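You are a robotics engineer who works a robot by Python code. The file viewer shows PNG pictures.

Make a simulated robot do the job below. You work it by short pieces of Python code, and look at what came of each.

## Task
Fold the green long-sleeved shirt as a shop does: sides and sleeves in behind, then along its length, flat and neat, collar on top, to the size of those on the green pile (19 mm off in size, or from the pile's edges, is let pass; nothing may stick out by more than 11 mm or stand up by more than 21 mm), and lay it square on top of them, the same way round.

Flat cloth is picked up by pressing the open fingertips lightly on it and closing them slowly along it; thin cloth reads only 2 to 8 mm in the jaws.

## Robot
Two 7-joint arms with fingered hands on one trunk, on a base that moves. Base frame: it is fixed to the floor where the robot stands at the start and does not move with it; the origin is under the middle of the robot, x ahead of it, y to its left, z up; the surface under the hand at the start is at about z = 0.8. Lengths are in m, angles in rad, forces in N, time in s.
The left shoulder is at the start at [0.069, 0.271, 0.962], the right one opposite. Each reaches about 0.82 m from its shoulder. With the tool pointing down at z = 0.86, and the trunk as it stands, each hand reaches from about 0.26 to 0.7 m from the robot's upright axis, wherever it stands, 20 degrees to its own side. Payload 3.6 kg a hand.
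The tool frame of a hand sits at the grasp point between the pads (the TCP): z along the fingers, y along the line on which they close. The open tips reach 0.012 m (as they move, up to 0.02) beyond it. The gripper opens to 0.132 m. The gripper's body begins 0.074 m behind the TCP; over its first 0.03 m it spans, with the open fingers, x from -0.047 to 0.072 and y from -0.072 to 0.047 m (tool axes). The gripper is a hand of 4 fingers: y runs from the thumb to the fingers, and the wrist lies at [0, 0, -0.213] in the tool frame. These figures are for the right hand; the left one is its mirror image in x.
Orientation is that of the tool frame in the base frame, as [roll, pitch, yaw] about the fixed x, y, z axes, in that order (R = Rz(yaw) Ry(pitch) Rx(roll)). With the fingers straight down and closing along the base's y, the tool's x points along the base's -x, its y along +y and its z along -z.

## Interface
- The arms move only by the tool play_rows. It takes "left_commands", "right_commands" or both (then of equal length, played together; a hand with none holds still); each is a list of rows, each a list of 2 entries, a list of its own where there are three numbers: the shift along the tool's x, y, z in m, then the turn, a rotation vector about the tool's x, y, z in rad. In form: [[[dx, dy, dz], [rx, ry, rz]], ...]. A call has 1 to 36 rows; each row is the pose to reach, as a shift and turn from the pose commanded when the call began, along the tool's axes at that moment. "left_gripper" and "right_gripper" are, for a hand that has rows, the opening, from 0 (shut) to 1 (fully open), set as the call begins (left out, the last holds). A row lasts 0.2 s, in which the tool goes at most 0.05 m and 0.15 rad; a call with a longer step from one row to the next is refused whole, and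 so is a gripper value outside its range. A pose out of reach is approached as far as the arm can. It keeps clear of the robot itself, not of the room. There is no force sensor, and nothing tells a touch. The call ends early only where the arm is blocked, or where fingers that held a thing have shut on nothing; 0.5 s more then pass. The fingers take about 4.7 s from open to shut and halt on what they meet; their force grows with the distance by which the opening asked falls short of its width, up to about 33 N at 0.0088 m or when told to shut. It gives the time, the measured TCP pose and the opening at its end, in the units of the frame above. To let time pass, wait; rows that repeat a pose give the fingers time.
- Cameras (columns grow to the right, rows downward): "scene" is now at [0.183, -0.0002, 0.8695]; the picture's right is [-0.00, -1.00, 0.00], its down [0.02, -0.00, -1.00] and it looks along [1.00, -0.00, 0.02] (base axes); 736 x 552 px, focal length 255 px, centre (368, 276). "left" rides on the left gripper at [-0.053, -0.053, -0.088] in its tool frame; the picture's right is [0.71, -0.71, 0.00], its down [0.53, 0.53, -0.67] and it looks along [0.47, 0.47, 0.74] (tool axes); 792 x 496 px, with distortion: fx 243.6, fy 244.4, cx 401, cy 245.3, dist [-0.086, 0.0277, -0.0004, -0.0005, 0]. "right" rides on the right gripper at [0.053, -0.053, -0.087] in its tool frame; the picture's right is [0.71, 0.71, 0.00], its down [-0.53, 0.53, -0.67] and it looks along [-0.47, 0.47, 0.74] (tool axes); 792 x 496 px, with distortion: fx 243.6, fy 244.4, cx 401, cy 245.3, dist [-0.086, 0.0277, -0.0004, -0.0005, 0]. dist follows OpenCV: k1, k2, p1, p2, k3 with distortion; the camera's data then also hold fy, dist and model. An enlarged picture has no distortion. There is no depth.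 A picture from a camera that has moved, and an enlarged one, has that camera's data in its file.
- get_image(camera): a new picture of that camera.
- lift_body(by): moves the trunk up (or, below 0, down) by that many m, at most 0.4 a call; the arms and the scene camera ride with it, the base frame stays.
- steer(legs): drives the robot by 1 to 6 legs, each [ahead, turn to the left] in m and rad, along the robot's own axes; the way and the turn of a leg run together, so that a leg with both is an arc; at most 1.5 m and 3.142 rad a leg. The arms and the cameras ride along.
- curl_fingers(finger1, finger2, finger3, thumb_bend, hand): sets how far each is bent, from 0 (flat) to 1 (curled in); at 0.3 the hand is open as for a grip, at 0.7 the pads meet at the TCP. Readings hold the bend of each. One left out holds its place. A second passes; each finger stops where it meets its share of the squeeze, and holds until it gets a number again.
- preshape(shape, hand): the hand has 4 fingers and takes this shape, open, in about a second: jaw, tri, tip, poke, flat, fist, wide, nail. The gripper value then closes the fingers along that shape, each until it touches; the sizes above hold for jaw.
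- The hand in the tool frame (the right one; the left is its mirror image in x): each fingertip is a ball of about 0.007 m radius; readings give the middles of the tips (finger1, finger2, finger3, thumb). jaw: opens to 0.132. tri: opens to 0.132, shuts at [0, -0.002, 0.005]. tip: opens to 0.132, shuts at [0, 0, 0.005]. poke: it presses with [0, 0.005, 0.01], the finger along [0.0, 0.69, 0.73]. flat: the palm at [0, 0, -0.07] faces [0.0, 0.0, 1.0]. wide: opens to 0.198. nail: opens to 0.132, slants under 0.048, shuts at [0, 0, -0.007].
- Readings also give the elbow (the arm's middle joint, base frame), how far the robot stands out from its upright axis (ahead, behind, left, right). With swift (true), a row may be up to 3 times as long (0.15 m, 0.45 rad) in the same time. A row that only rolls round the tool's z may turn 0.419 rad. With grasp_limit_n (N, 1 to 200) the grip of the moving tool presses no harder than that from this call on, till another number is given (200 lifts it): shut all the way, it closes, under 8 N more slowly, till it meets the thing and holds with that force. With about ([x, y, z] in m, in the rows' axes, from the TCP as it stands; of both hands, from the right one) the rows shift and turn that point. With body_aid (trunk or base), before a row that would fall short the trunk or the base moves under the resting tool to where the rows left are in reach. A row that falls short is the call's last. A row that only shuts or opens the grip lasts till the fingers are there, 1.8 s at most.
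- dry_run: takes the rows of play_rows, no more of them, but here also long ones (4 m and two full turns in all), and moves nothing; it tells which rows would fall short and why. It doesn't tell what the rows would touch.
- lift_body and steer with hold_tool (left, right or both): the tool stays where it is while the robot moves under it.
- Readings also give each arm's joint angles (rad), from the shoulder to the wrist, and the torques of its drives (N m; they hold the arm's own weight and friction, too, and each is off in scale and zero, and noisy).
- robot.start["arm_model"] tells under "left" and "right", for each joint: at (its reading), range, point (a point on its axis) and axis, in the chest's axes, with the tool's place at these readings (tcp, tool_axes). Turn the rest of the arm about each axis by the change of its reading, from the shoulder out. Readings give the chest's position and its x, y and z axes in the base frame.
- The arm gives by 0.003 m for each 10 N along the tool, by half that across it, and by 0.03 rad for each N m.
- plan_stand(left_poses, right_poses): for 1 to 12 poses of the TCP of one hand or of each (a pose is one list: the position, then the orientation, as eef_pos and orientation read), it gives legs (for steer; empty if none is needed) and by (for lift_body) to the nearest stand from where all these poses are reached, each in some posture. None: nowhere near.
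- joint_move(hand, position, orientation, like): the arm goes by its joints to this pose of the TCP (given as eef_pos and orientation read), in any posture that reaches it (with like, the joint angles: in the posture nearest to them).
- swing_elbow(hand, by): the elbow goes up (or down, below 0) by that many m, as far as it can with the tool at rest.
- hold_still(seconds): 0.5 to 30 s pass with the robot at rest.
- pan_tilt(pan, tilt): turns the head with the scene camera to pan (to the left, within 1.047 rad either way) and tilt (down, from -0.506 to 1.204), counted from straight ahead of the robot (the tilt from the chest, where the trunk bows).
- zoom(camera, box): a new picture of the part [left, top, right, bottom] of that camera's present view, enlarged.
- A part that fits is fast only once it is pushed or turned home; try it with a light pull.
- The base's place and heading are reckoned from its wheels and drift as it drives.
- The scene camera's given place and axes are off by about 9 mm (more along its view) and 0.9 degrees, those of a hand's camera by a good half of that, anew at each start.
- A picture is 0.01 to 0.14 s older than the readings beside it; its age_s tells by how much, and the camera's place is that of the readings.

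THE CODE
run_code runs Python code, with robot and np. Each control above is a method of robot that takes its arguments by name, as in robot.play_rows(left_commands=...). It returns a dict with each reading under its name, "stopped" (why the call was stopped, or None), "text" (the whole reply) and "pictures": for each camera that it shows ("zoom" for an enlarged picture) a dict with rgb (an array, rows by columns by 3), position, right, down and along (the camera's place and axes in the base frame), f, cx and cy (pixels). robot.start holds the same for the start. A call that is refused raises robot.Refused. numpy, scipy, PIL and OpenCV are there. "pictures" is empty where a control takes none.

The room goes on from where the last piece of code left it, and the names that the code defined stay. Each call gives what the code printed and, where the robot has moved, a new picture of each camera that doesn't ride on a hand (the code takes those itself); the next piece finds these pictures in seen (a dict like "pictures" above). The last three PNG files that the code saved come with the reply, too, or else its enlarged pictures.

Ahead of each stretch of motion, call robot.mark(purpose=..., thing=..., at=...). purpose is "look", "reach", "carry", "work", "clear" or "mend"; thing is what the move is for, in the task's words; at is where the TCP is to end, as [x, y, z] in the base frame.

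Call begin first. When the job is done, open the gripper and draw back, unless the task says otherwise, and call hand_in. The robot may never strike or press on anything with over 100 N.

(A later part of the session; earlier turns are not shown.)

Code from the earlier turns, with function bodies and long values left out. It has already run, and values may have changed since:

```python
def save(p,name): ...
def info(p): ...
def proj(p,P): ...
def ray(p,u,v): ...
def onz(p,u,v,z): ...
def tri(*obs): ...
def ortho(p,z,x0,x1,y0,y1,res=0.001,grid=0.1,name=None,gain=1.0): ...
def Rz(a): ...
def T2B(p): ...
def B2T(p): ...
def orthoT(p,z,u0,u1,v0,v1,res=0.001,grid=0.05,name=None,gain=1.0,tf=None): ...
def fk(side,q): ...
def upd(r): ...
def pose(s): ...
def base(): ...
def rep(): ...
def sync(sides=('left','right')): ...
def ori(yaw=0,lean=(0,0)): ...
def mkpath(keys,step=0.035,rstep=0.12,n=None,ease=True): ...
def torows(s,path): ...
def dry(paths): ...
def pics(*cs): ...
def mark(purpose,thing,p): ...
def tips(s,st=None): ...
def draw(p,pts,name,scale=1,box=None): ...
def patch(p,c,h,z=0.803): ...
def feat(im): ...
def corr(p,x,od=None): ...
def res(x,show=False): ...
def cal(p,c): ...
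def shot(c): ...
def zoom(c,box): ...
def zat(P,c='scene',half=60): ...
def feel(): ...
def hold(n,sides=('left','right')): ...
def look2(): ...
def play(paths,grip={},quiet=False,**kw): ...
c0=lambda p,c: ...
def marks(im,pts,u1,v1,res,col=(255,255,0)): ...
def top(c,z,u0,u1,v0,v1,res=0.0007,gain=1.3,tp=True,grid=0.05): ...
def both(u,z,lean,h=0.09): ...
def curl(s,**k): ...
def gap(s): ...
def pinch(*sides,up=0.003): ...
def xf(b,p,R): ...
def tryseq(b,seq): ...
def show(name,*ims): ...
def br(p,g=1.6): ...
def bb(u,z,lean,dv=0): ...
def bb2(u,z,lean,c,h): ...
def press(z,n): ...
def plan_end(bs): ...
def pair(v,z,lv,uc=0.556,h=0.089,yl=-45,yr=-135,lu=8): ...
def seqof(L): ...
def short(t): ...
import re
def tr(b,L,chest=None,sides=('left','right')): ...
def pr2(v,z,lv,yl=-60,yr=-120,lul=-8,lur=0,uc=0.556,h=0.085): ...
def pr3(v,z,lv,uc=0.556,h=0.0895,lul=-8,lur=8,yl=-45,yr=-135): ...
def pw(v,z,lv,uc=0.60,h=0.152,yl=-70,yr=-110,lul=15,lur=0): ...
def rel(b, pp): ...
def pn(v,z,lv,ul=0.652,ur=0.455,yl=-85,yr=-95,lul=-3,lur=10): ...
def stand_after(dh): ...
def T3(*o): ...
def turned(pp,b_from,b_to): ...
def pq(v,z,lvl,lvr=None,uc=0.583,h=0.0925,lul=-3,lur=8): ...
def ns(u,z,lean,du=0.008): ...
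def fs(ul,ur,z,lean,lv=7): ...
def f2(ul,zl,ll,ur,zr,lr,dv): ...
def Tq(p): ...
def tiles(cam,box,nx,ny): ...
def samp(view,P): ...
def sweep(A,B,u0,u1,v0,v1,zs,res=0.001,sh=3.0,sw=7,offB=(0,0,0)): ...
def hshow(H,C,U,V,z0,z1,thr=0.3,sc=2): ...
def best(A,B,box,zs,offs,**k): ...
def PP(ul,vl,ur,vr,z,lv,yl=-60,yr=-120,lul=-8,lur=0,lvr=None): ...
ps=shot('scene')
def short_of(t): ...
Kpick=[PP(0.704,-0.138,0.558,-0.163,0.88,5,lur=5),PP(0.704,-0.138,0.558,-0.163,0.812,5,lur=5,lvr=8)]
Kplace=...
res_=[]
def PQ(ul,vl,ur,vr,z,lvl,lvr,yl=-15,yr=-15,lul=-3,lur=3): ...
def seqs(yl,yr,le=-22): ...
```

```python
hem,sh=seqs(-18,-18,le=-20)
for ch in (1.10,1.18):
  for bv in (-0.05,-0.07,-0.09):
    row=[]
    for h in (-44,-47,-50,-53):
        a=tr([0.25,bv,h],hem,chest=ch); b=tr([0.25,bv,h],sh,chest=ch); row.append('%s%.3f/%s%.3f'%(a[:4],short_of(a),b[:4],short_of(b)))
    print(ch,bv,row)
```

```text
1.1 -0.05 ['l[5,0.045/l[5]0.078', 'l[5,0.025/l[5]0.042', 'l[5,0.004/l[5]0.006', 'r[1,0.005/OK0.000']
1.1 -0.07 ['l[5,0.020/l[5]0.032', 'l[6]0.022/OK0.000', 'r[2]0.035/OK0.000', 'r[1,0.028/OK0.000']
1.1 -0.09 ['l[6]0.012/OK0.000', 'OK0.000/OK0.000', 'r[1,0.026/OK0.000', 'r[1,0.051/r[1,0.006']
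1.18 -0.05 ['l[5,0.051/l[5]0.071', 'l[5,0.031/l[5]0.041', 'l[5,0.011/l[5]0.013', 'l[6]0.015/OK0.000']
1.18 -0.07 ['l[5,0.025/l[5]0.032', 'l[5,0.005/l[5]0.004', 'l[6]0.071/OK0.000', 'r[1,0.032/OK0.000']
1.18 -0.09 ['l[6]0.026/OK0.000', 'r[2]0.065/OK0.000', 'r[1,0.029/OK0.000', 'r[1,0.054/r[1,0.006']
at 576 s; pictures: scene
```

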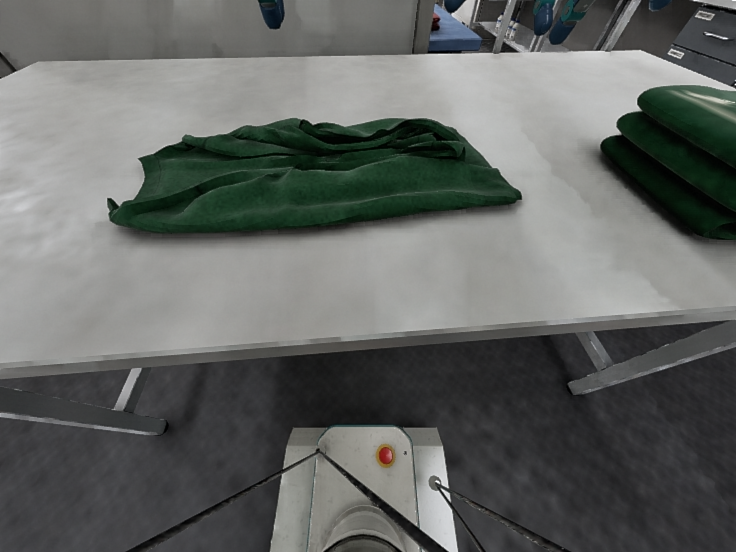

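```python
mark('reach','green shirt: hem corners',[0.63,-0.16,0.88])
P=mkpath({'left':[([0.64,0.06,0.995],ori(-45,(0,0)))],'right':[([0.645,-0.19,0.995],ori(-50,(0,0)))]},step=0.03)
r=dry(P)
if 'every row' in r['text']:
    play(P)
    r=upd(robot.steer(legs=[[0,float(np.radians(-56))],[0.138,float(np.radians(11))]])); sync(); rep(); print(np.degrees(base()[2]), r['stopped'])
```

```text
DRY 8 every row is in reach
left fingertips at the last pose, as now bent (base frame): [[0.693, 0.149, 1.007], [0.615, 0.209, 0.99], [0.527, 0.254, 1.006], [0.6, 0.185, 0.99]]
right fingertips at the last pose, as now bent (base frame): [[0.592, 0.018, 1.007], [0.676, -0.035, 0.99], [0.749, -0.1, 1.006], [0.657, -0.06, 0.99]]
t 577.6 stopped None base [ 0.1474  0.0025 -0.0426] chest z 1.141
  left [0.6399 0.0603 0.995 ] z [ 0.   -0.01 -1.  ] y [ 0.71  0.71 -0.  ] w 0.0865 q [1.806, 0.649, -1.543, 1.48, -1.264, 1.407, -1.168]
  right [ 0.6451 -0.1894  0.9952] z [ 0. -0. -1.] y [ 0.76  0.65 -0.  ] w 0.0878 q [1.457, 0.791, -1.093, 1.548, 1.581, -1.719, 0.305]
t 582.1 stopped None base [ 0.2554 -0.0891 -0.8526] chest z 1.1407
  left [ 0.6323 -0.4074  0.9957] z [-0. -0. -1.] y [ 1.   -0.03 -0.  ] w 0.0865 q [1.808, 0.644, -1.543, 1.475, -1.264, 1.41, -1.162]
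  right [ 0.4546 -0.5831  0.9957] z [-0. -0. -1.] y [ 0.99 -0.11 -0.  ] w 0.0878 q [1.457, 0.794, -1.091, 1.548, 1.581, -1.719, 0.305]
-48.85220016448069 None
at 582 s; pictures: scene
```

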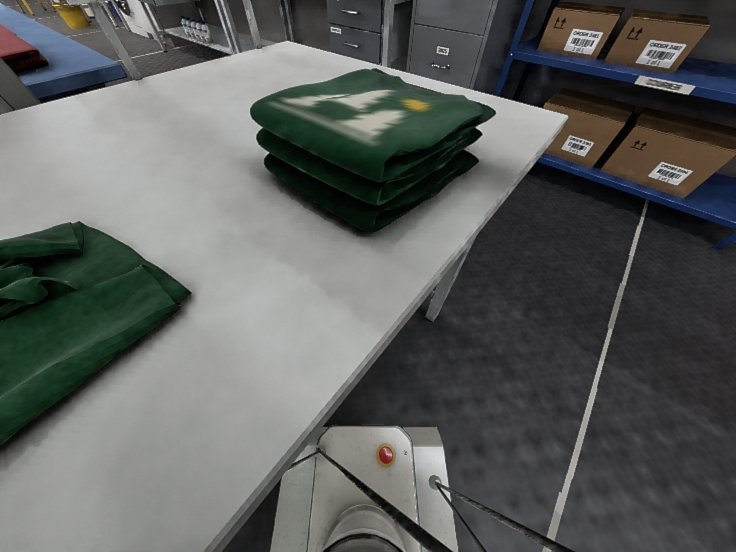

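```python
ps=shot('scene'); pl=shot('left'); prr=shot('right')
PIL0=dict(s=ps,l=pl,r=prr, zs=zoom('scene',[235,55,505,250]))
show('a.png',br(pl,1.3),br(prr,1.3))
show('b.png',top(pl,0.875,0.42,0.72,-0.65,-0.28,res=0.0005,gain=1.6,tp=False),top(prr,0.875,0.42,0.72,-0.65,-0.28,res=0.0005,gain=1.6,tp=False))
show('c.png',top(ps,0.803,0.35,0.78,-0.40,-0.02,res=0.0006,gain=1.6,tp=False),br(PIL0['zs'],1.8))
```

```text
at 582 s; pictures: a.png, b.png, c.png
```

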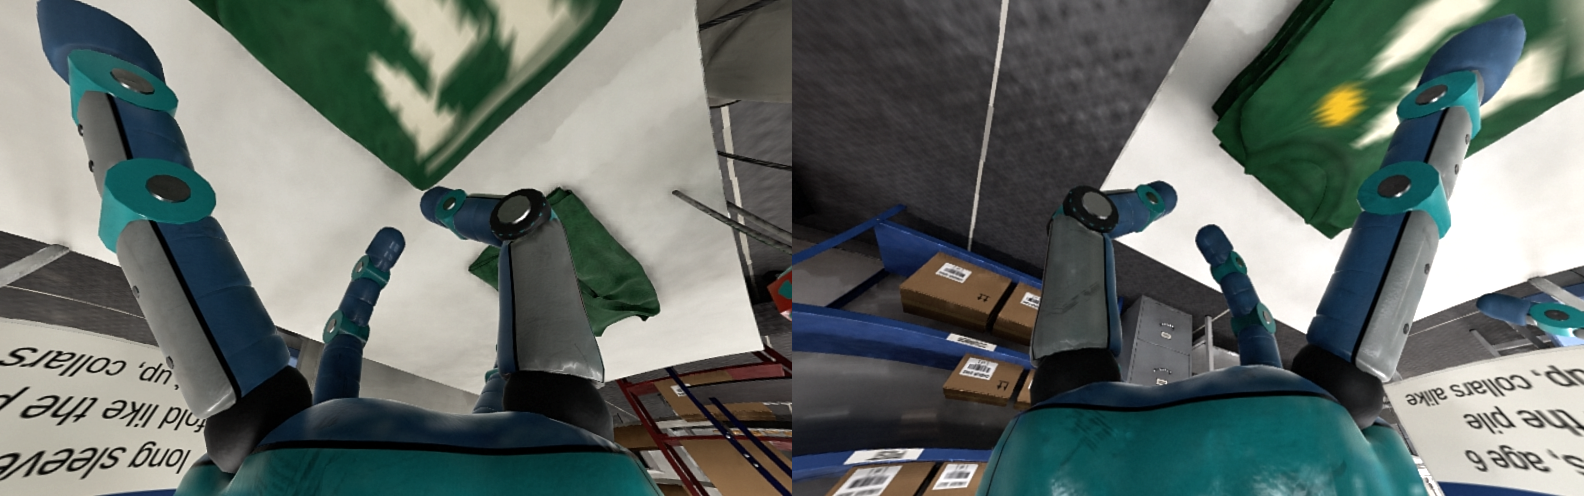

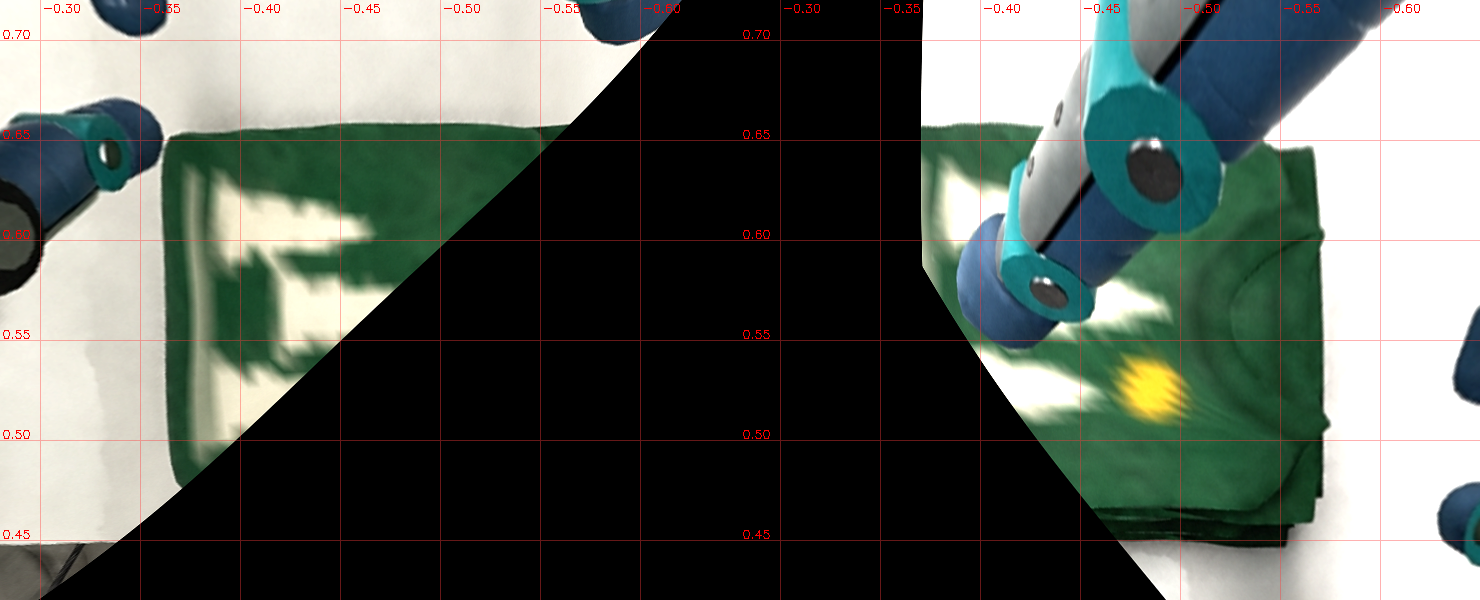

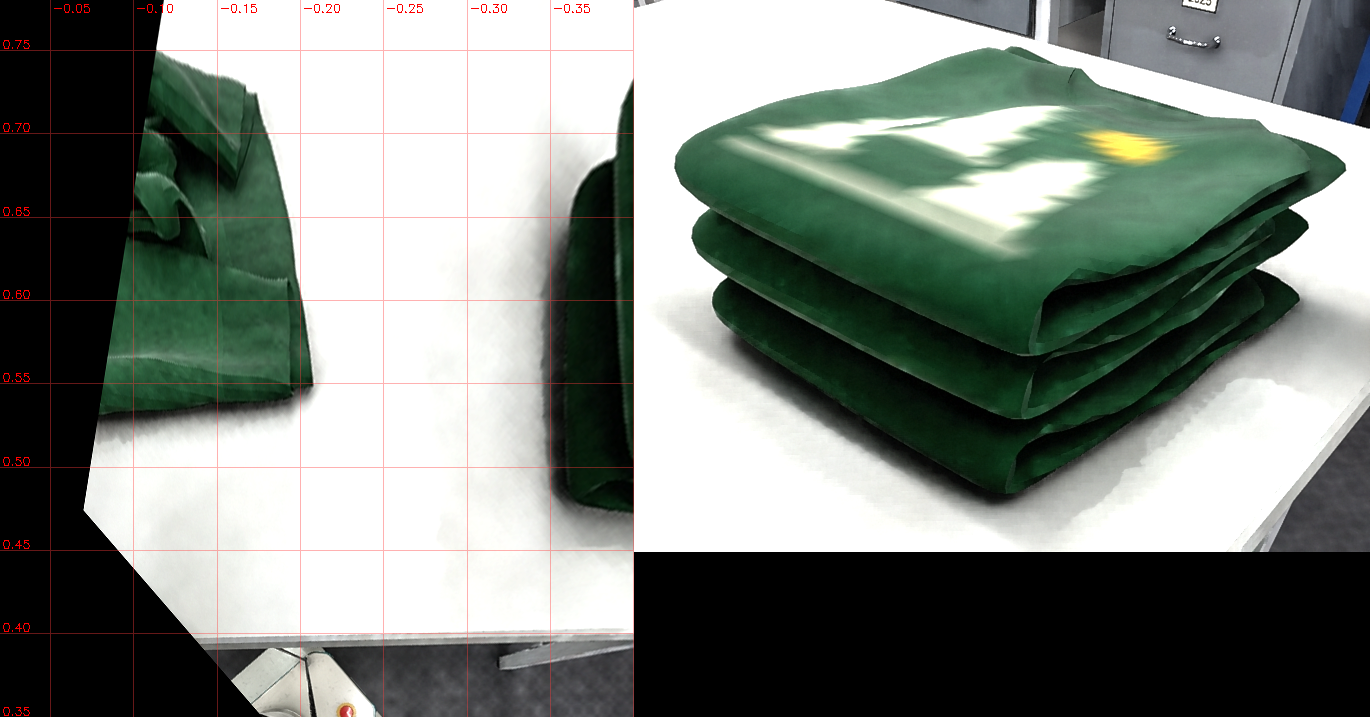

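```python
zs_=PIL0['zs']; zr=zoom('right',[400,40,620,250]); PIL0['zr']=zr
show('a.png',br(zs_,1.8),br(zr,1.7))
print(zr['rgb'].shape, zs_['rgb'].shape)
```

```text
(498, 792, 3) (552, 736, 3)
at 582 s; pictures: a.png
```

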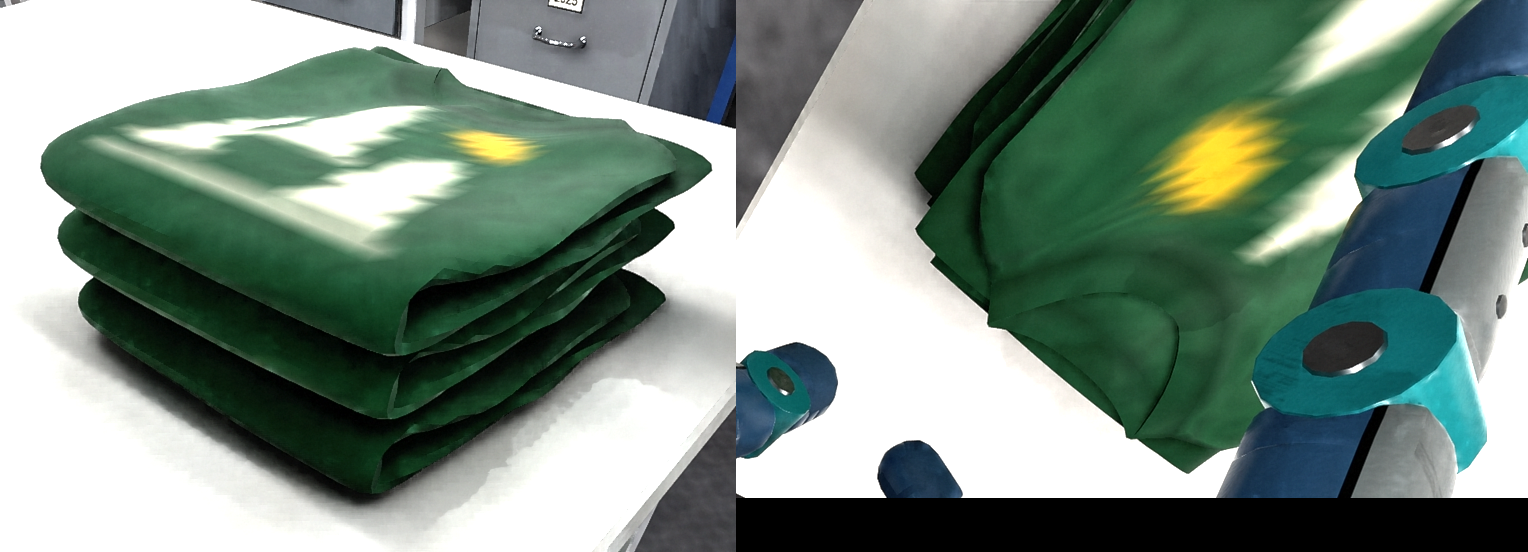

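```python
print('top near hem corner',T3((zs_,711,168),(zr,180,230)))
print('2nd near hem corner',T3((zs_,674,226),(zr,195,262)))
print('3rd near hem corner',T3((zs_,665,299),(zr,179,175)))
print('top far hem corner',T3((zs_,380,47),(zr,451,472)))
print('near neck tip',T3((zs_,622,120),(zr,253,326)))
print('far neck tip',T3((zs_,443,69),(zr,394,437)))
print('sun',T3((zs_,497,148),(zr,478,162)))
print('near shoulder',T3((zs_,676,165),(zr,248,180)))
zl=zoom('left',[340,0,640,200]); show('a.png',br(zs_,1.8),br(zl,1.5))
```

```text
top near hem corner (array([ 0.4636, -0.5693,  0.8569]), [0.0009, 0.0009])
2nd near hem corner (array([ 0.4802, -0.5819,  0.8258]), [0.0067, 0.0067])
3rd near hem corner (array([ 0.4603, -0.5617,  0.8017]), [0.0011, 0.0011])
top far hem corner (array([ 0.6515, -0.5676,  0.8675]), [0.0026, 0.0026])
near neck tip (array([ 0.5135, -0.5781,  0.8618]), [0.0015, 0.0015])
far neck tip (array([ 0.6136, -0.574 ,  0.8631]), [0.0015, 0.0015])
sun (array([ 0.5229, -0.4862,  0.8742]), [0.0021, 0.0021])
near shoulder (array([ 0.469 , -0.5395,  0.8656]), [0.0011, 0.0011])
at 582 s; pictures: a.png
```

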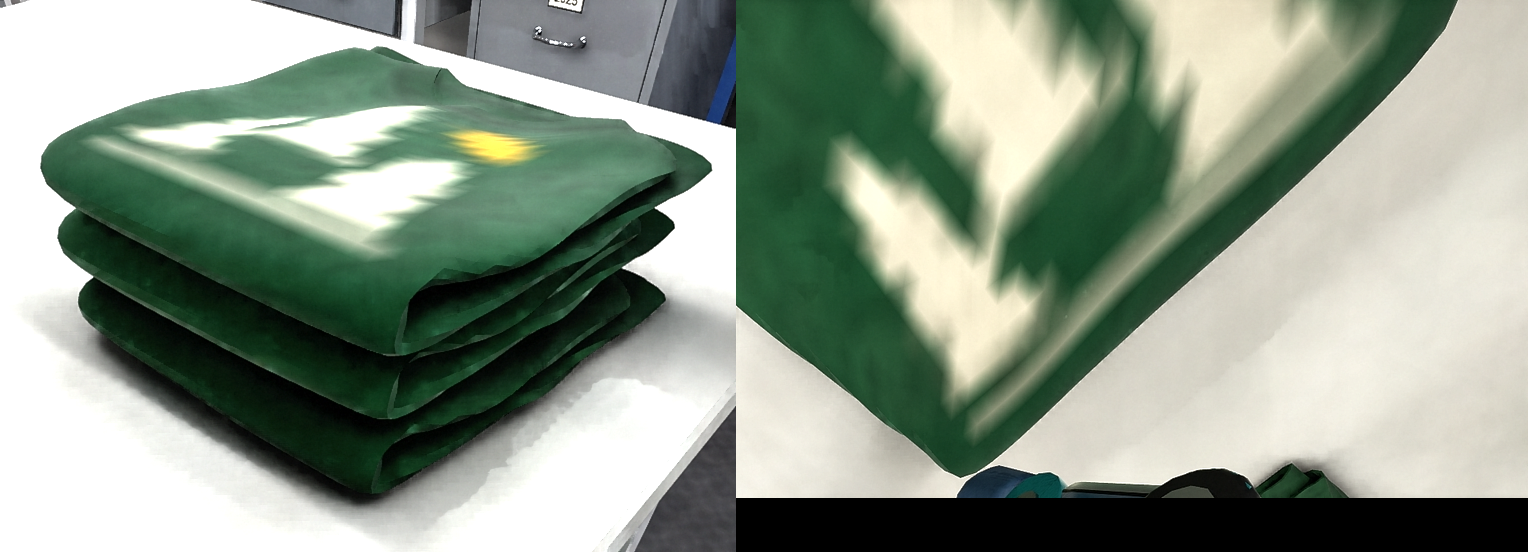

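```python
def handpts(s,p,R,op=0.025):
    m=1 if s=='right' else -1; segs=[]
    for sx in(1,-1): segs.append(([0.033*sx,0,-0.075],[0.098*sx,0,-0.012],0.011))
    for sy in(1,-1):
        k=[0,sy*(0.038+0.55*op),-0.03]
        segs.append(([0,0.033*sy,-0.075],k,0.012)); segs.append((k,[0,sy*op,0.005],0.010))
    segs.append(([0,0,-0.10],[0,0,-0.12],0.05)); segs.append(([0,0,-0.12],[0,0,-0.23],0.045))
    segs.append(([0.053*m,-0.053,-0.088],[0.058*m,-0.058,-0.10],0.02)); segs.append(([0.053*m,-0.053,-0.1],[0.03*m,-0.03,-0.12],0.012))
    P=[];r=[]
    for a,b,rr in segs:
        for t in np.linspace(0,1,8): P.append(np.array(p)+R@(np.array(a)*(1-t)+np.array(b)*t)); r.append(rr)
    return np.array(P),np.array(r)
def clr(L,Rr,op=0.025):
    A,ra=handpts('left',*L,op); B,rb=handpts('right',*Rr,op)
    D=np.linalg.norm(A[:,None]-B[None],axis=-1)-ra[:,None]-rb[None]; i,j=np.unravel_index(D.argmin(),D.shape); return round(float(D.min()),3),int(i//8),int(j//8)
def pclr(P,op=0.025): return min(clr(a,b,op) for a,b in zip(P['left'],P['right']))
k=dict(yl=-18,yr=-18)
pre=PQ(0.697,-0.165,0.566,-0.192,0.885,0,6,lul=-4,lur=4,**k); pick=PQ(0.697,-0.165,0.566,-0.192,0.812,0,6,lul=-4,lur=4,**k)
mid=PQ(0.625,-0.26,0.490,-0.272,0.86,-5,0,**k); up=PQ(0.626,-0.35,0.491,-0.352,0.925,-10,-5,**k); end=PQ(0.629,-0.57,0.493,-0.57,0.90,-20,-10,**k)
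for q in (pre,mid,up,end): print(clr(*q), clr(*q,op=0.007))
way=(([0.69,-0.27,0.96],ori(-50,(0,0))),([0.50,-0.38,0.97],ori(-55,(0,3))))
P=mkpath(seqof([way,pre]),step=0.04,rstep=0.135); print(pclr(P)); r=dry(P)
r=dry(mkpath(seqof([way,pre,pick,mid,up,end]),step=0.045,rstep=0.14))
```

```text
(0.008, 4, 1) (0.014, 4, 1)
(0.01, 0, 3) (0.012, 0, 2)
(0.01, 0, 3) (0.013, 0, 2)
(0.011, 0, 3) (0.015, 0, 3)
(0.008, 4, 1)
DRY 13 every row is in reach
left fingertips at the last pose, as now bent (base frame): [[0.814, -0.013, 0.891], [0.716, 0.004, 0.88], [0.619, 0.004, 0.903], [0.714, -0.024, 0.881]]
right fingertips at the last pose, as now bent (base frame): [[0.495, -0.053, 0.893], [0.595, -0.052, 0.881], [0.692, -0.07, 0.899], [0.593, -0.082, 0.877]]
DRY 27 right hand would fall short: row 12, 13, 14 (row 12: the arm would meet the robot's body; short by 0.003 m and 0.017 rad; another posture of the arm reaches the last pose; with body_aid the robot looks for a place from which the rows are in reach)
left fingertips at the last pose, as now bent (base frame): [[0.838, -0.418, 0.917], [0.742, -0.408, 0.893], [0.643, -0.403, 0.905], [0.739, -0.435, 0.902]]
right fingertips at the last pose, as now bent (base frame): [[0.509, -0.435, 0.902], [0.609, -0.438, 0.894], [0.704, -0.451, 0.921], [0.606, -0.468, 0.899]]
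at 582 s; pictures: scene
```

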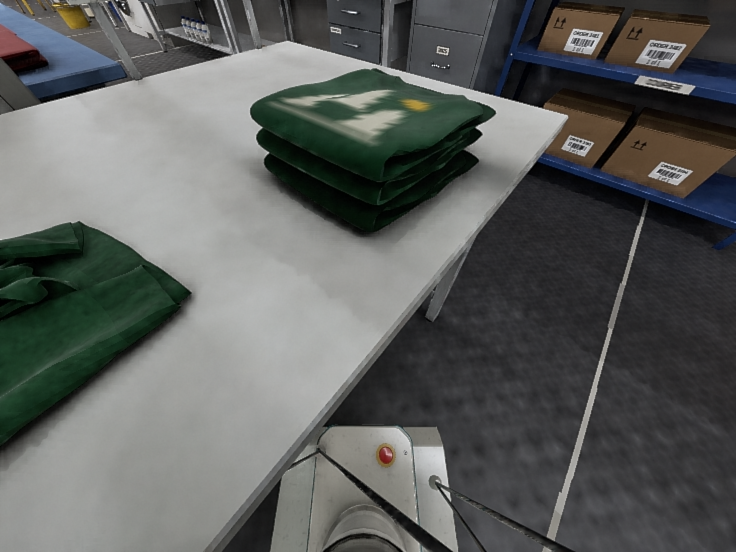

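```python
pre=PQ(0.697,-0.165,0.566,-0.192,0.875,0,4,lul=-4,lur=9,**k)
P=mkpath(seqof([way,pre]),step=0.04,rstep=0.135); print(pclr(P)); r=dry(P)
if 'every row' in r['text']:
    mark('reach','green shirt: hem corners',[0.566,-0.192,0.875])
    play(P)
    curl('left',finger2=0.59,thumb_bend=0.59); curl('right',finger2=0.59,thumb_bend=0.59)
    ps=shot('scene'); pl=shot('left'); prr=shot('right')
    show('a.png',br(pl,1.5),br(prr,1.5))
    show('b.png',top(pl,0.806,0.50,0.76,-0.26,-0.02,res=0.0004,gain=1.7),top(prr,0.806,0.50,0.76,-0.26,-0.02,res=0.0004,gain=1.7))
```

```text
(0.006, 4, 1)
DRY 13 every row is in reach
left fingertips at the last pose, as now bent (base frame): [[0.814, -0.013, 0.881], [0.716, 0.004, 0.87], [0.619, 0.004, 0.893], [0.714, -0.024, 0.871]]
right fingertips at the last pose, as now bent (base frame): [[0.495, -0.052, 0.874], [0.596, -0.052, 0.871], [0.69, -0.071, 0.898], [0.593, -0.082, 0.867]]
t 585.1 stopped None base [ 0.2553 -0.0891 -0.8526] chest z 1.1409
  left [ 0.6966 -0.1638  0.8755] z [-0.07  0.   -1.  ] y [ 0.31  0.95 -0.02] w 0.0865 q [1.566, 1.34, -1.801, 2.232, -1.564, 1.068, 0.122]
  right [ 0.5665 -0.1915  0.8752] z [ 0.16  0.07 -0.98] y [0.3  0.95 0.12] w 0.0878 q [1.513, -0.063, -1.342, 1.525, 1.288, -1.395, -0.234]
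 curl left [[24.5, 4.6], [-25.1, 5.7]] [0.0, 0.59, 0.01, 0.6] 
 curl right [[24.1, 5.7], [-24.2, 5.1]] [0.0, 0.6, 0.02, 0.59]
at 587 s; pictures: scene, a.png, b.png
```

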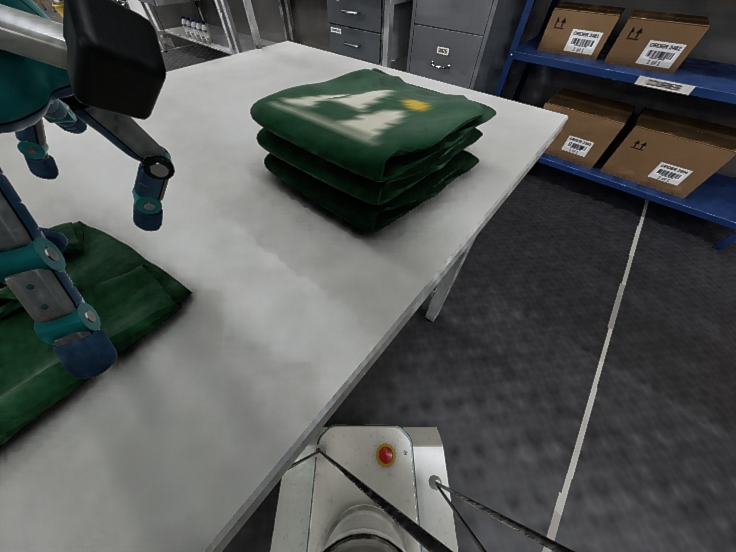

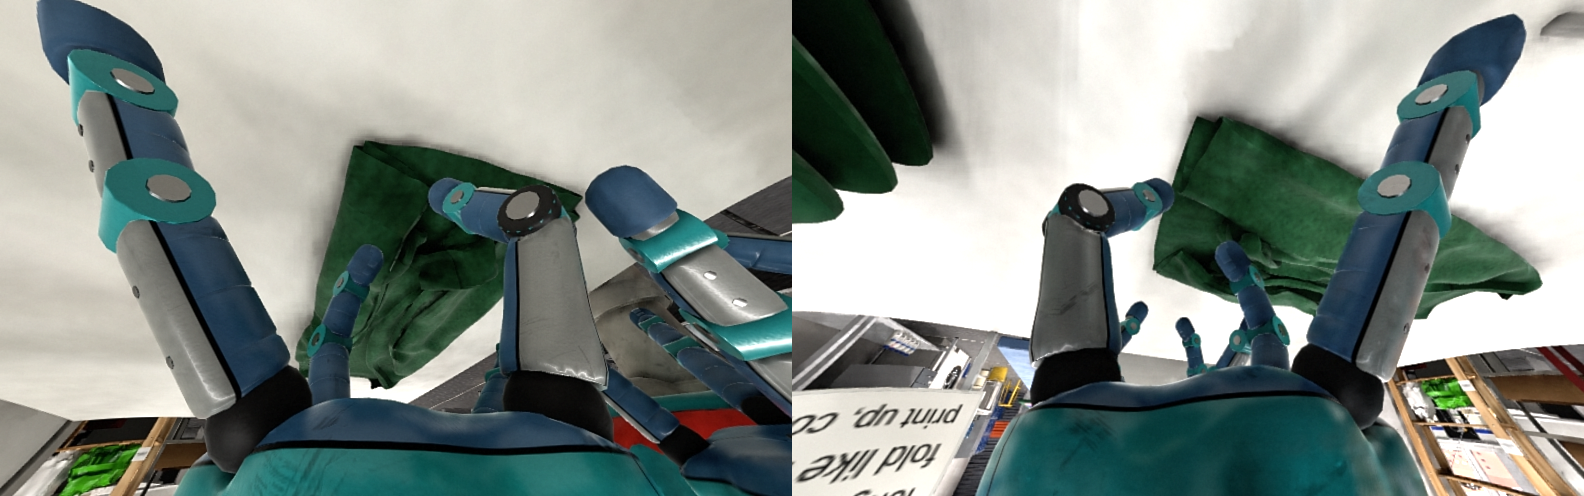

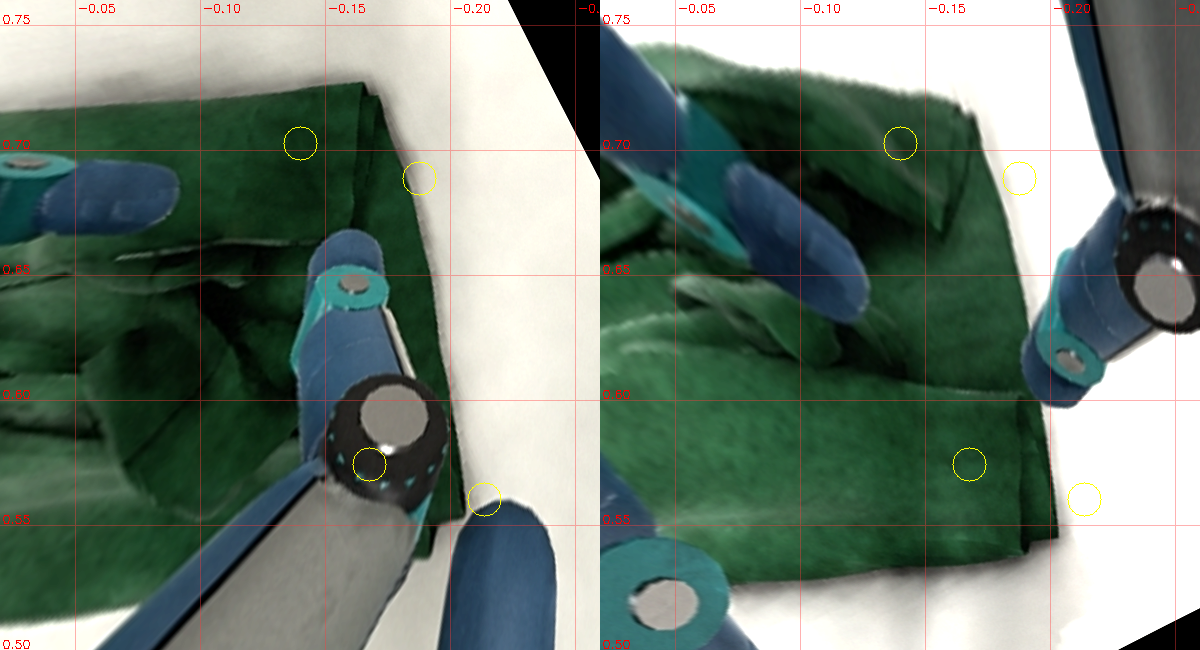

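```python
pick=(([0.704,-0.165,0.8135],ori(-18,(-4,-3))),([0.561,-0.189,0.8125],ori(-18,(8,1))))
above=tuple((np.array(p)+[0,0,0.025],R) for p,R in pick)
P=mkpath(seqof([above,pick]),step=0.018); print(pclr(P)); r=dry(P)
if 'every row' in r['text']:
    mark('reach','green shirt: hem corners',pick[1][0])
    play(P); feel()
    show('a.png',br(zoom('left',[280,110,560,320]),1.7),br(zoom('right',[250,110,530,320]),1.7))
```

```text
(0.01, 4, 1)
DRY 5 right hand would fall short: row 2, 3, 4, 5 (row 2: the arm would meet the robot's body; short by 0.012 m and 0.017 rad; the last pose is in reach with the trunk moved by -0.4 m; with body_aid the robot looks for a place from which the rows are in reach)
left fingertips at the last pose, as now bent (base frame): [[0.821, -0.011, 0.821], [0.724, 0.022, 0.807], [0.626, 0.007, 0.83], [0.72, -0.028, 0.81]]
right fingertips at the last pose, as now bent (base frame): [[0.49, -0.05, 0.812], [0.592, -0.034, 0.809], [0.684, -0.068, 0.836], [0.588, -0.083, 0.806]]
at 587 s; pictures: scene
```

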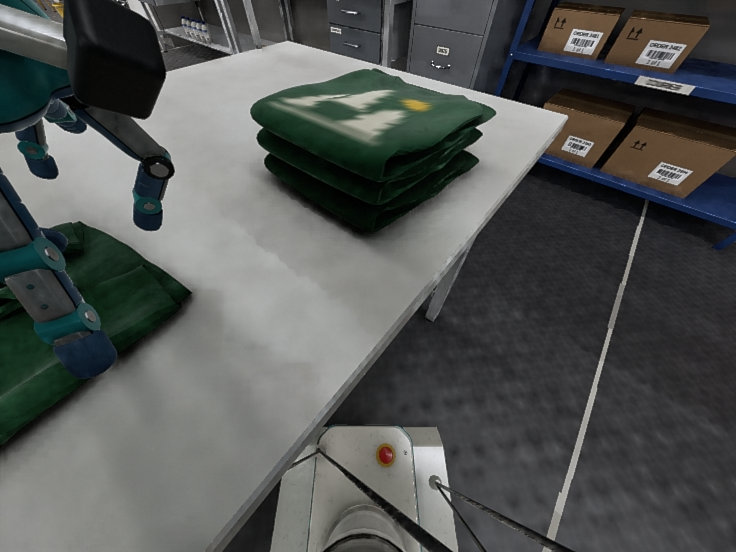

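```python
for ln in ((9,4),(9,5),(10,5),(9,7)):
    pick=(([0.704,-0.165,0.8135],ori(-18,(-4,-3))),([0.561,-0.189,0.8135],ori(-18,ln)))
    above=tuple((np.array(p)+[0,0,0.025],R) for p,R in pick)
    P=mkpath(seqof([above,pick]),step=0.018); print(ln,pclr(P)); r=dry(P)
```

```text
(9, 4) (0.01, 4, 1)
DRY 5 every row is in reach
left fingertips at the last pose, as now bent (base frame): [[0.821, -0.011, 0.821], [0.724, 0.022, 0.807], [0.626, 0.007, 0.83], [0.72, -0.028, 0.81]]
right fingertips at the last pose, as now bent (base frame): [[0.49, -0.05, 0.812], [0.592, -0.034, 0.811], [0.684, -0.069, 0.837], [0.588, -0.083, 0.806]]
(9, 5) (0.01, 4, 1)
DRY 5 every row is in reach
left fingertips at the last pose, as now bent (base frame): [[0.821, -0.011, 0.821], [0.724, 0.022, 0.807], [0.626, 0.007, 0.83], [0.72, -0.028, 0.81]]
right fingertips at the last pose, as now bent (base frame): [[0.49, -0.05, 0.813], [0.592, -0.034, 0.812], [0.684, -0.069, 0.836], [0.588, -0.083, 0.805]]
(10, 5) (0.01, 4, 1)
DRY 5 every row is in reach
left fingertips at the last pose, as now bent (base frame): [[0.821, -0.011, 0.821], [0.724, 0.022, 0.807], [0.626, 0.007, 0.83], [0.72, -0.028, 0.81]]
right fingertips at the last pose, as now bent (base frame): [[0.49, -0.05, 0.811], [0.592, -0.034, 0.812], [0.684, -0.069, 0.838], [0.588, -0.083, 0.805]]
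(9, 7) (0.01, 4, 1)
DRY 5 every row is in reach
left fingertips at the last pose, as now bent (base frame): [[0.821, -0.011, 0.821], [0.724, 0.022, 0.807], [0.626, 0.007, 0.83], [0.72, -0.028, 0.81]]
right fingertips at the last pose, as now bent (base frame): [[0.49, -0.051, 0.814], [0.592, -0.034, 0.812], [0.685, -0.07, 0.835], [0.588, -0.082, 0.804]]
at 587 s; pictures: scene
```

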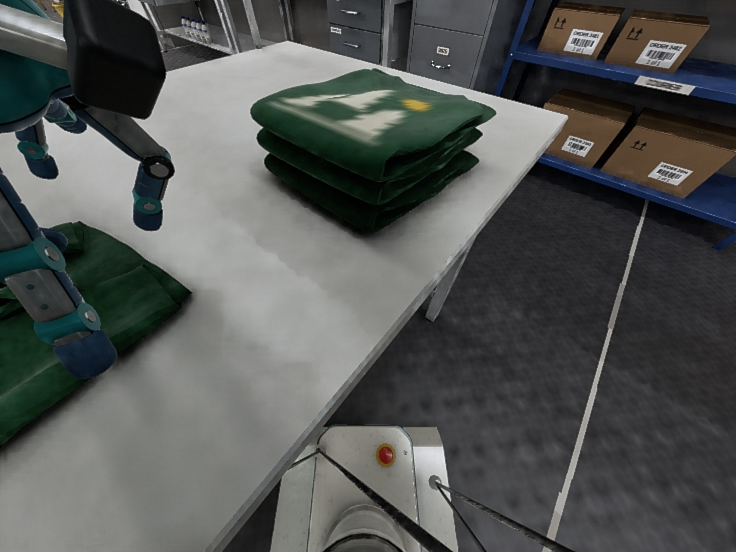

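```python
pick=(([0.704,-0.165,0.813],ori(-18,(-4,3))),([0.561,-0.189,0.8125],ori(-18,(9,4))))
above=tuple((np.array(p)+[0,0,0.025],R) for p,R in pick)
P=mkpath(seqof([above,pick]),step=0.018); print(pclr(P)); r=dry(P)
if 'every row' in r['text']:
    mark('reach','green shirt: hem corners',pick[1][0])
    play(P); feel()
    show('a.png',br(zoom('left',[280,110,560,320]),1.7),br(zoom('right',[250,110,530,320]),1.7))
```

```text
(0.01, 4, 1)
DRY 5 every row is in reach
left fingertips at the last pose, as now bent (base frame): [[0.821, -0.012, 0.817], [0.724, 0.022, 0.809], [0.626, 0.005, 0.832], [0.72, -0.028, 0.807]]
right fingertips at the last pose, as now bent (base frame): [[0.49, -0.05, 0.811], [0.592, -0.034, 0.81], [0.684, -0.069, 0.836], [0.588, -0.083, 0.805]]
t 588.3 stopped None base [ 0.2553 -0.0891 -0.8526] chest z 1.1419
  left [ 0.7036 -0.1642  0.8153] z [-0.07  0.06 -1.  ] y [0.31 0.95 0.03] w 0.0878 q [1.464, 1.216, -1.866, 2.107, -1.646, 1.009, 0.126]
  right [ 0.5613 -0.1887  0.8146] z [ 0.16  0.07 -0.98] y [0.3  0.95 0.12] w 0.0881 q [1.414, -0.098, -1.457, 1.475, 1.197, -1.304, -0.236]
  left cmd [ 0.704 -0.165  0.813] err [-0.4  0.8  2.3] tips [[24.2, 3.7], [-25.1, 5.7]] w 0.0878 tq [9.33, 2.91, 3.71, -0.38]
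  right cmd [ 0.561  -0.189   0.8125] err [0.3 0.3 2.1] tips [[24.1, 5.7], [-24.5, 4.6]] w 0.0881 tq [13.49, 0.65, 3.45, 0.61]
at 588 s; pictures: scene, a.png
```

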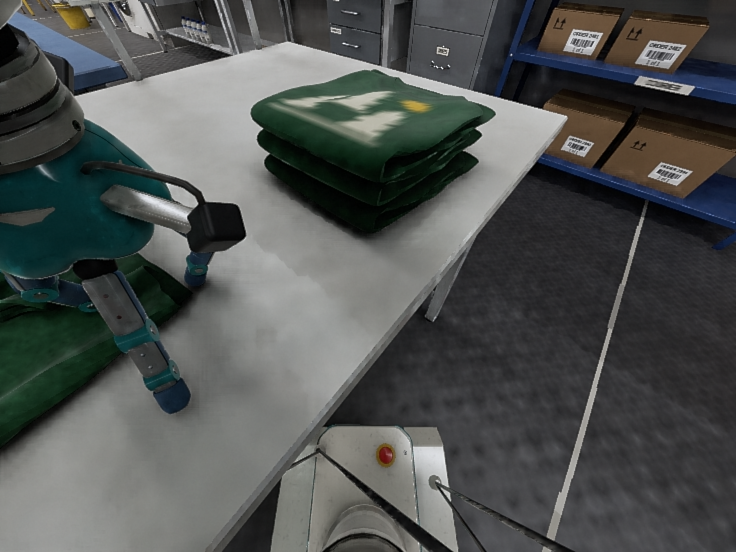

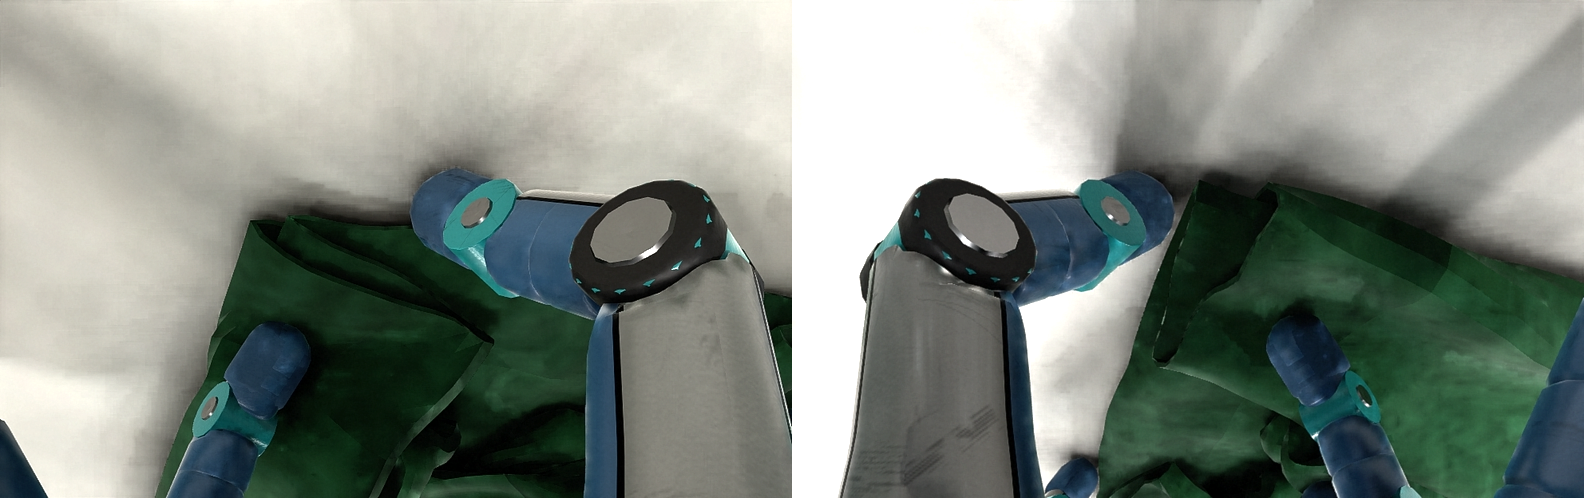

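```python
pinch('left','right'); feel()
show('a.png',br(zoom('left',[280,110,560,320]),1.9),br(zoom('right',[250,110,530,320]),1.9))
```

```text
curl left [[9.2, 1.7], [-4.9, 4.5]] [0.0, 0.71, 0.01, 0.68] 
 curl right [[-3.9, -4.5], [-10.6, 7.2]] [0.0, 0.78, 0.02, 0.69] 
gaps [np.float64(0.0126), np.float64(0.0135)]
  left cmd [ 0.704 -0.165  0.813] err [-0.3  0.7  0.9] tips [[7.5, 2.2], [-4.9, 4.5]] w 0.0845 tq [10.43, 3.5, 4.63, 0.24]
  right cmd [ 0.561  -0.189   0.8125] err [0.3 0.1 2.1] tips [[-3.9, -4.5], [-10.6, 7.2]] w 0.0861 tq [12.67, 0.8, 3.18, 0.47]
at 591 s; pictures: scene, a.png
```

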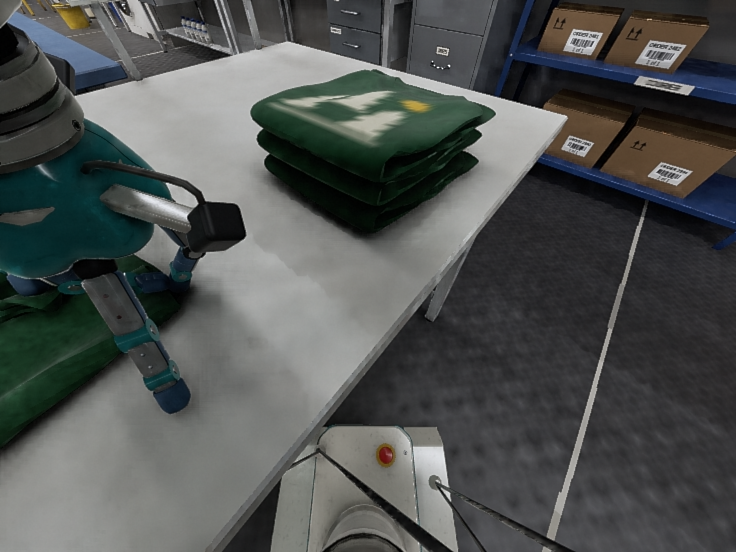

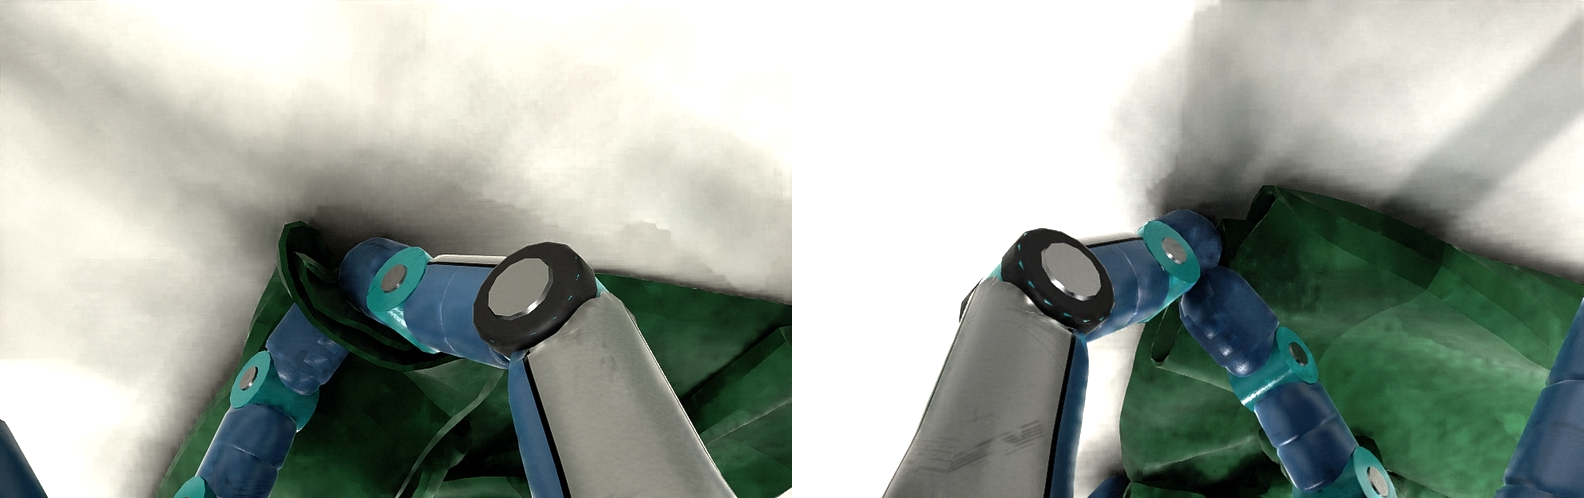

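```python
show('a.png',br(zoom('left',[350,180,490,290]),3.0),br(zoom('right',[280,200,480,400]),2.2))
```

```text
at 591 s; pictures: a.png
```

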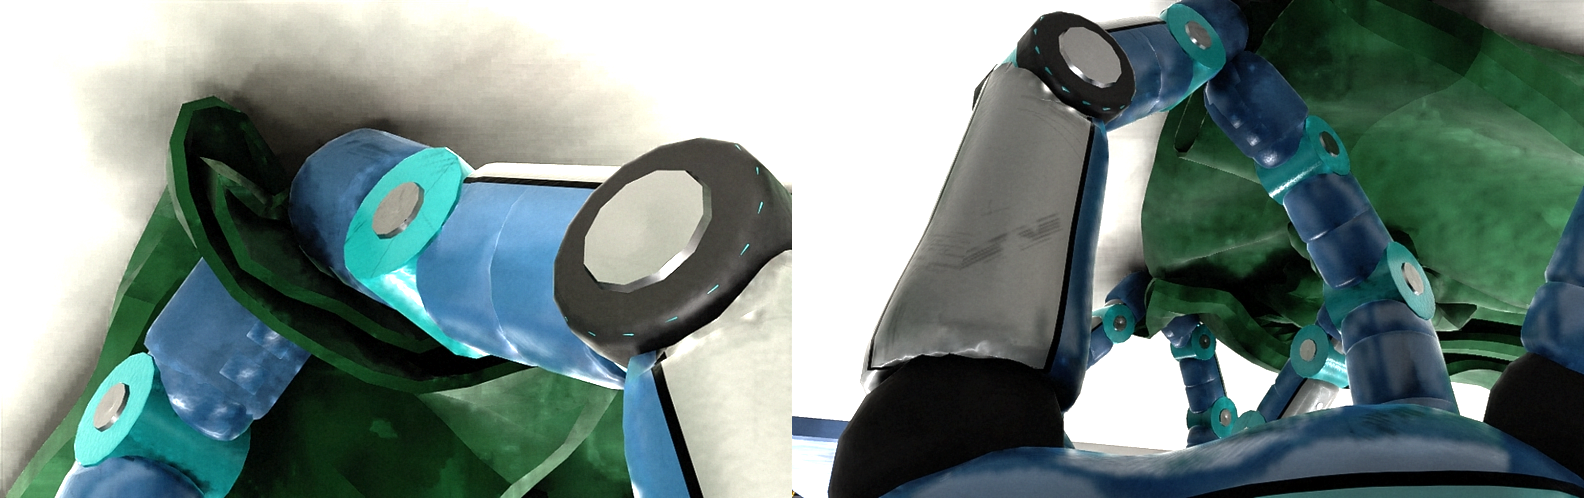

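```python
mark('mend','green shirt: near hem corner',[0.561,-0.189,0.835])
P=mkpath({'left':[([0.704,-0.166,0.823],ori(-18,(-4,0)))],'right':[([0.561,-0.189,0.84],ori(-18,(9,4)))]},step=0.012)
play(P,quiet=True)
curl('right',finger2=0.59,thumb_bend=0.59)
r=upd(robot.steer(legs=[[0,float(np.radians(6))]],hold_tool='both')); sync(); rep(); print(np.degrees(base()[2]), r['stopped'],gap('left'))
pl=shot('left'); prr=shot('right')
show('a.png',br(zoom('left',[330,150,530,300]),2.4),br(zoom('right',[250,110,530,360]),1.9))
show('b.png',top(pl,0.806,0.50,0.76,-0.26,-0.02,res=0.0004,gain=1.7),top(prr,0.806,0.50,0.76,-0.26,-0.02,res=0.0004,gain=1.7))
```

```text
curl right [[24.1, 5.5], [-24.8, 4.6]] [0.0, 0.6, 0.02, 0.59] 
t 595.7 stopped None base [ 0.2476 -0.0928 -0.7416] chest z 1.1417
  left [ 0.7044 -0.1637  0.8229] z [-0.07 -0.   -1.  ] y [ 0.3   0.95 -0.02] w 0.0845 q [1.48, 1.134, -1.815, 2.039, -1.62, 1.005, 0.045]
  right [ 0.5612 -0.1876  0.8404] z [ 0.16  0.07 -0.98] y [0.29 0.95 0.12] w 0.0884 q [1.429, -0.003, -1.407, 1.583, 1.21, -1.363, -0.134]
-42.49236863852855 None 0.012621410380777577
at 596 s; pictures: scene, a.png, b.png
```

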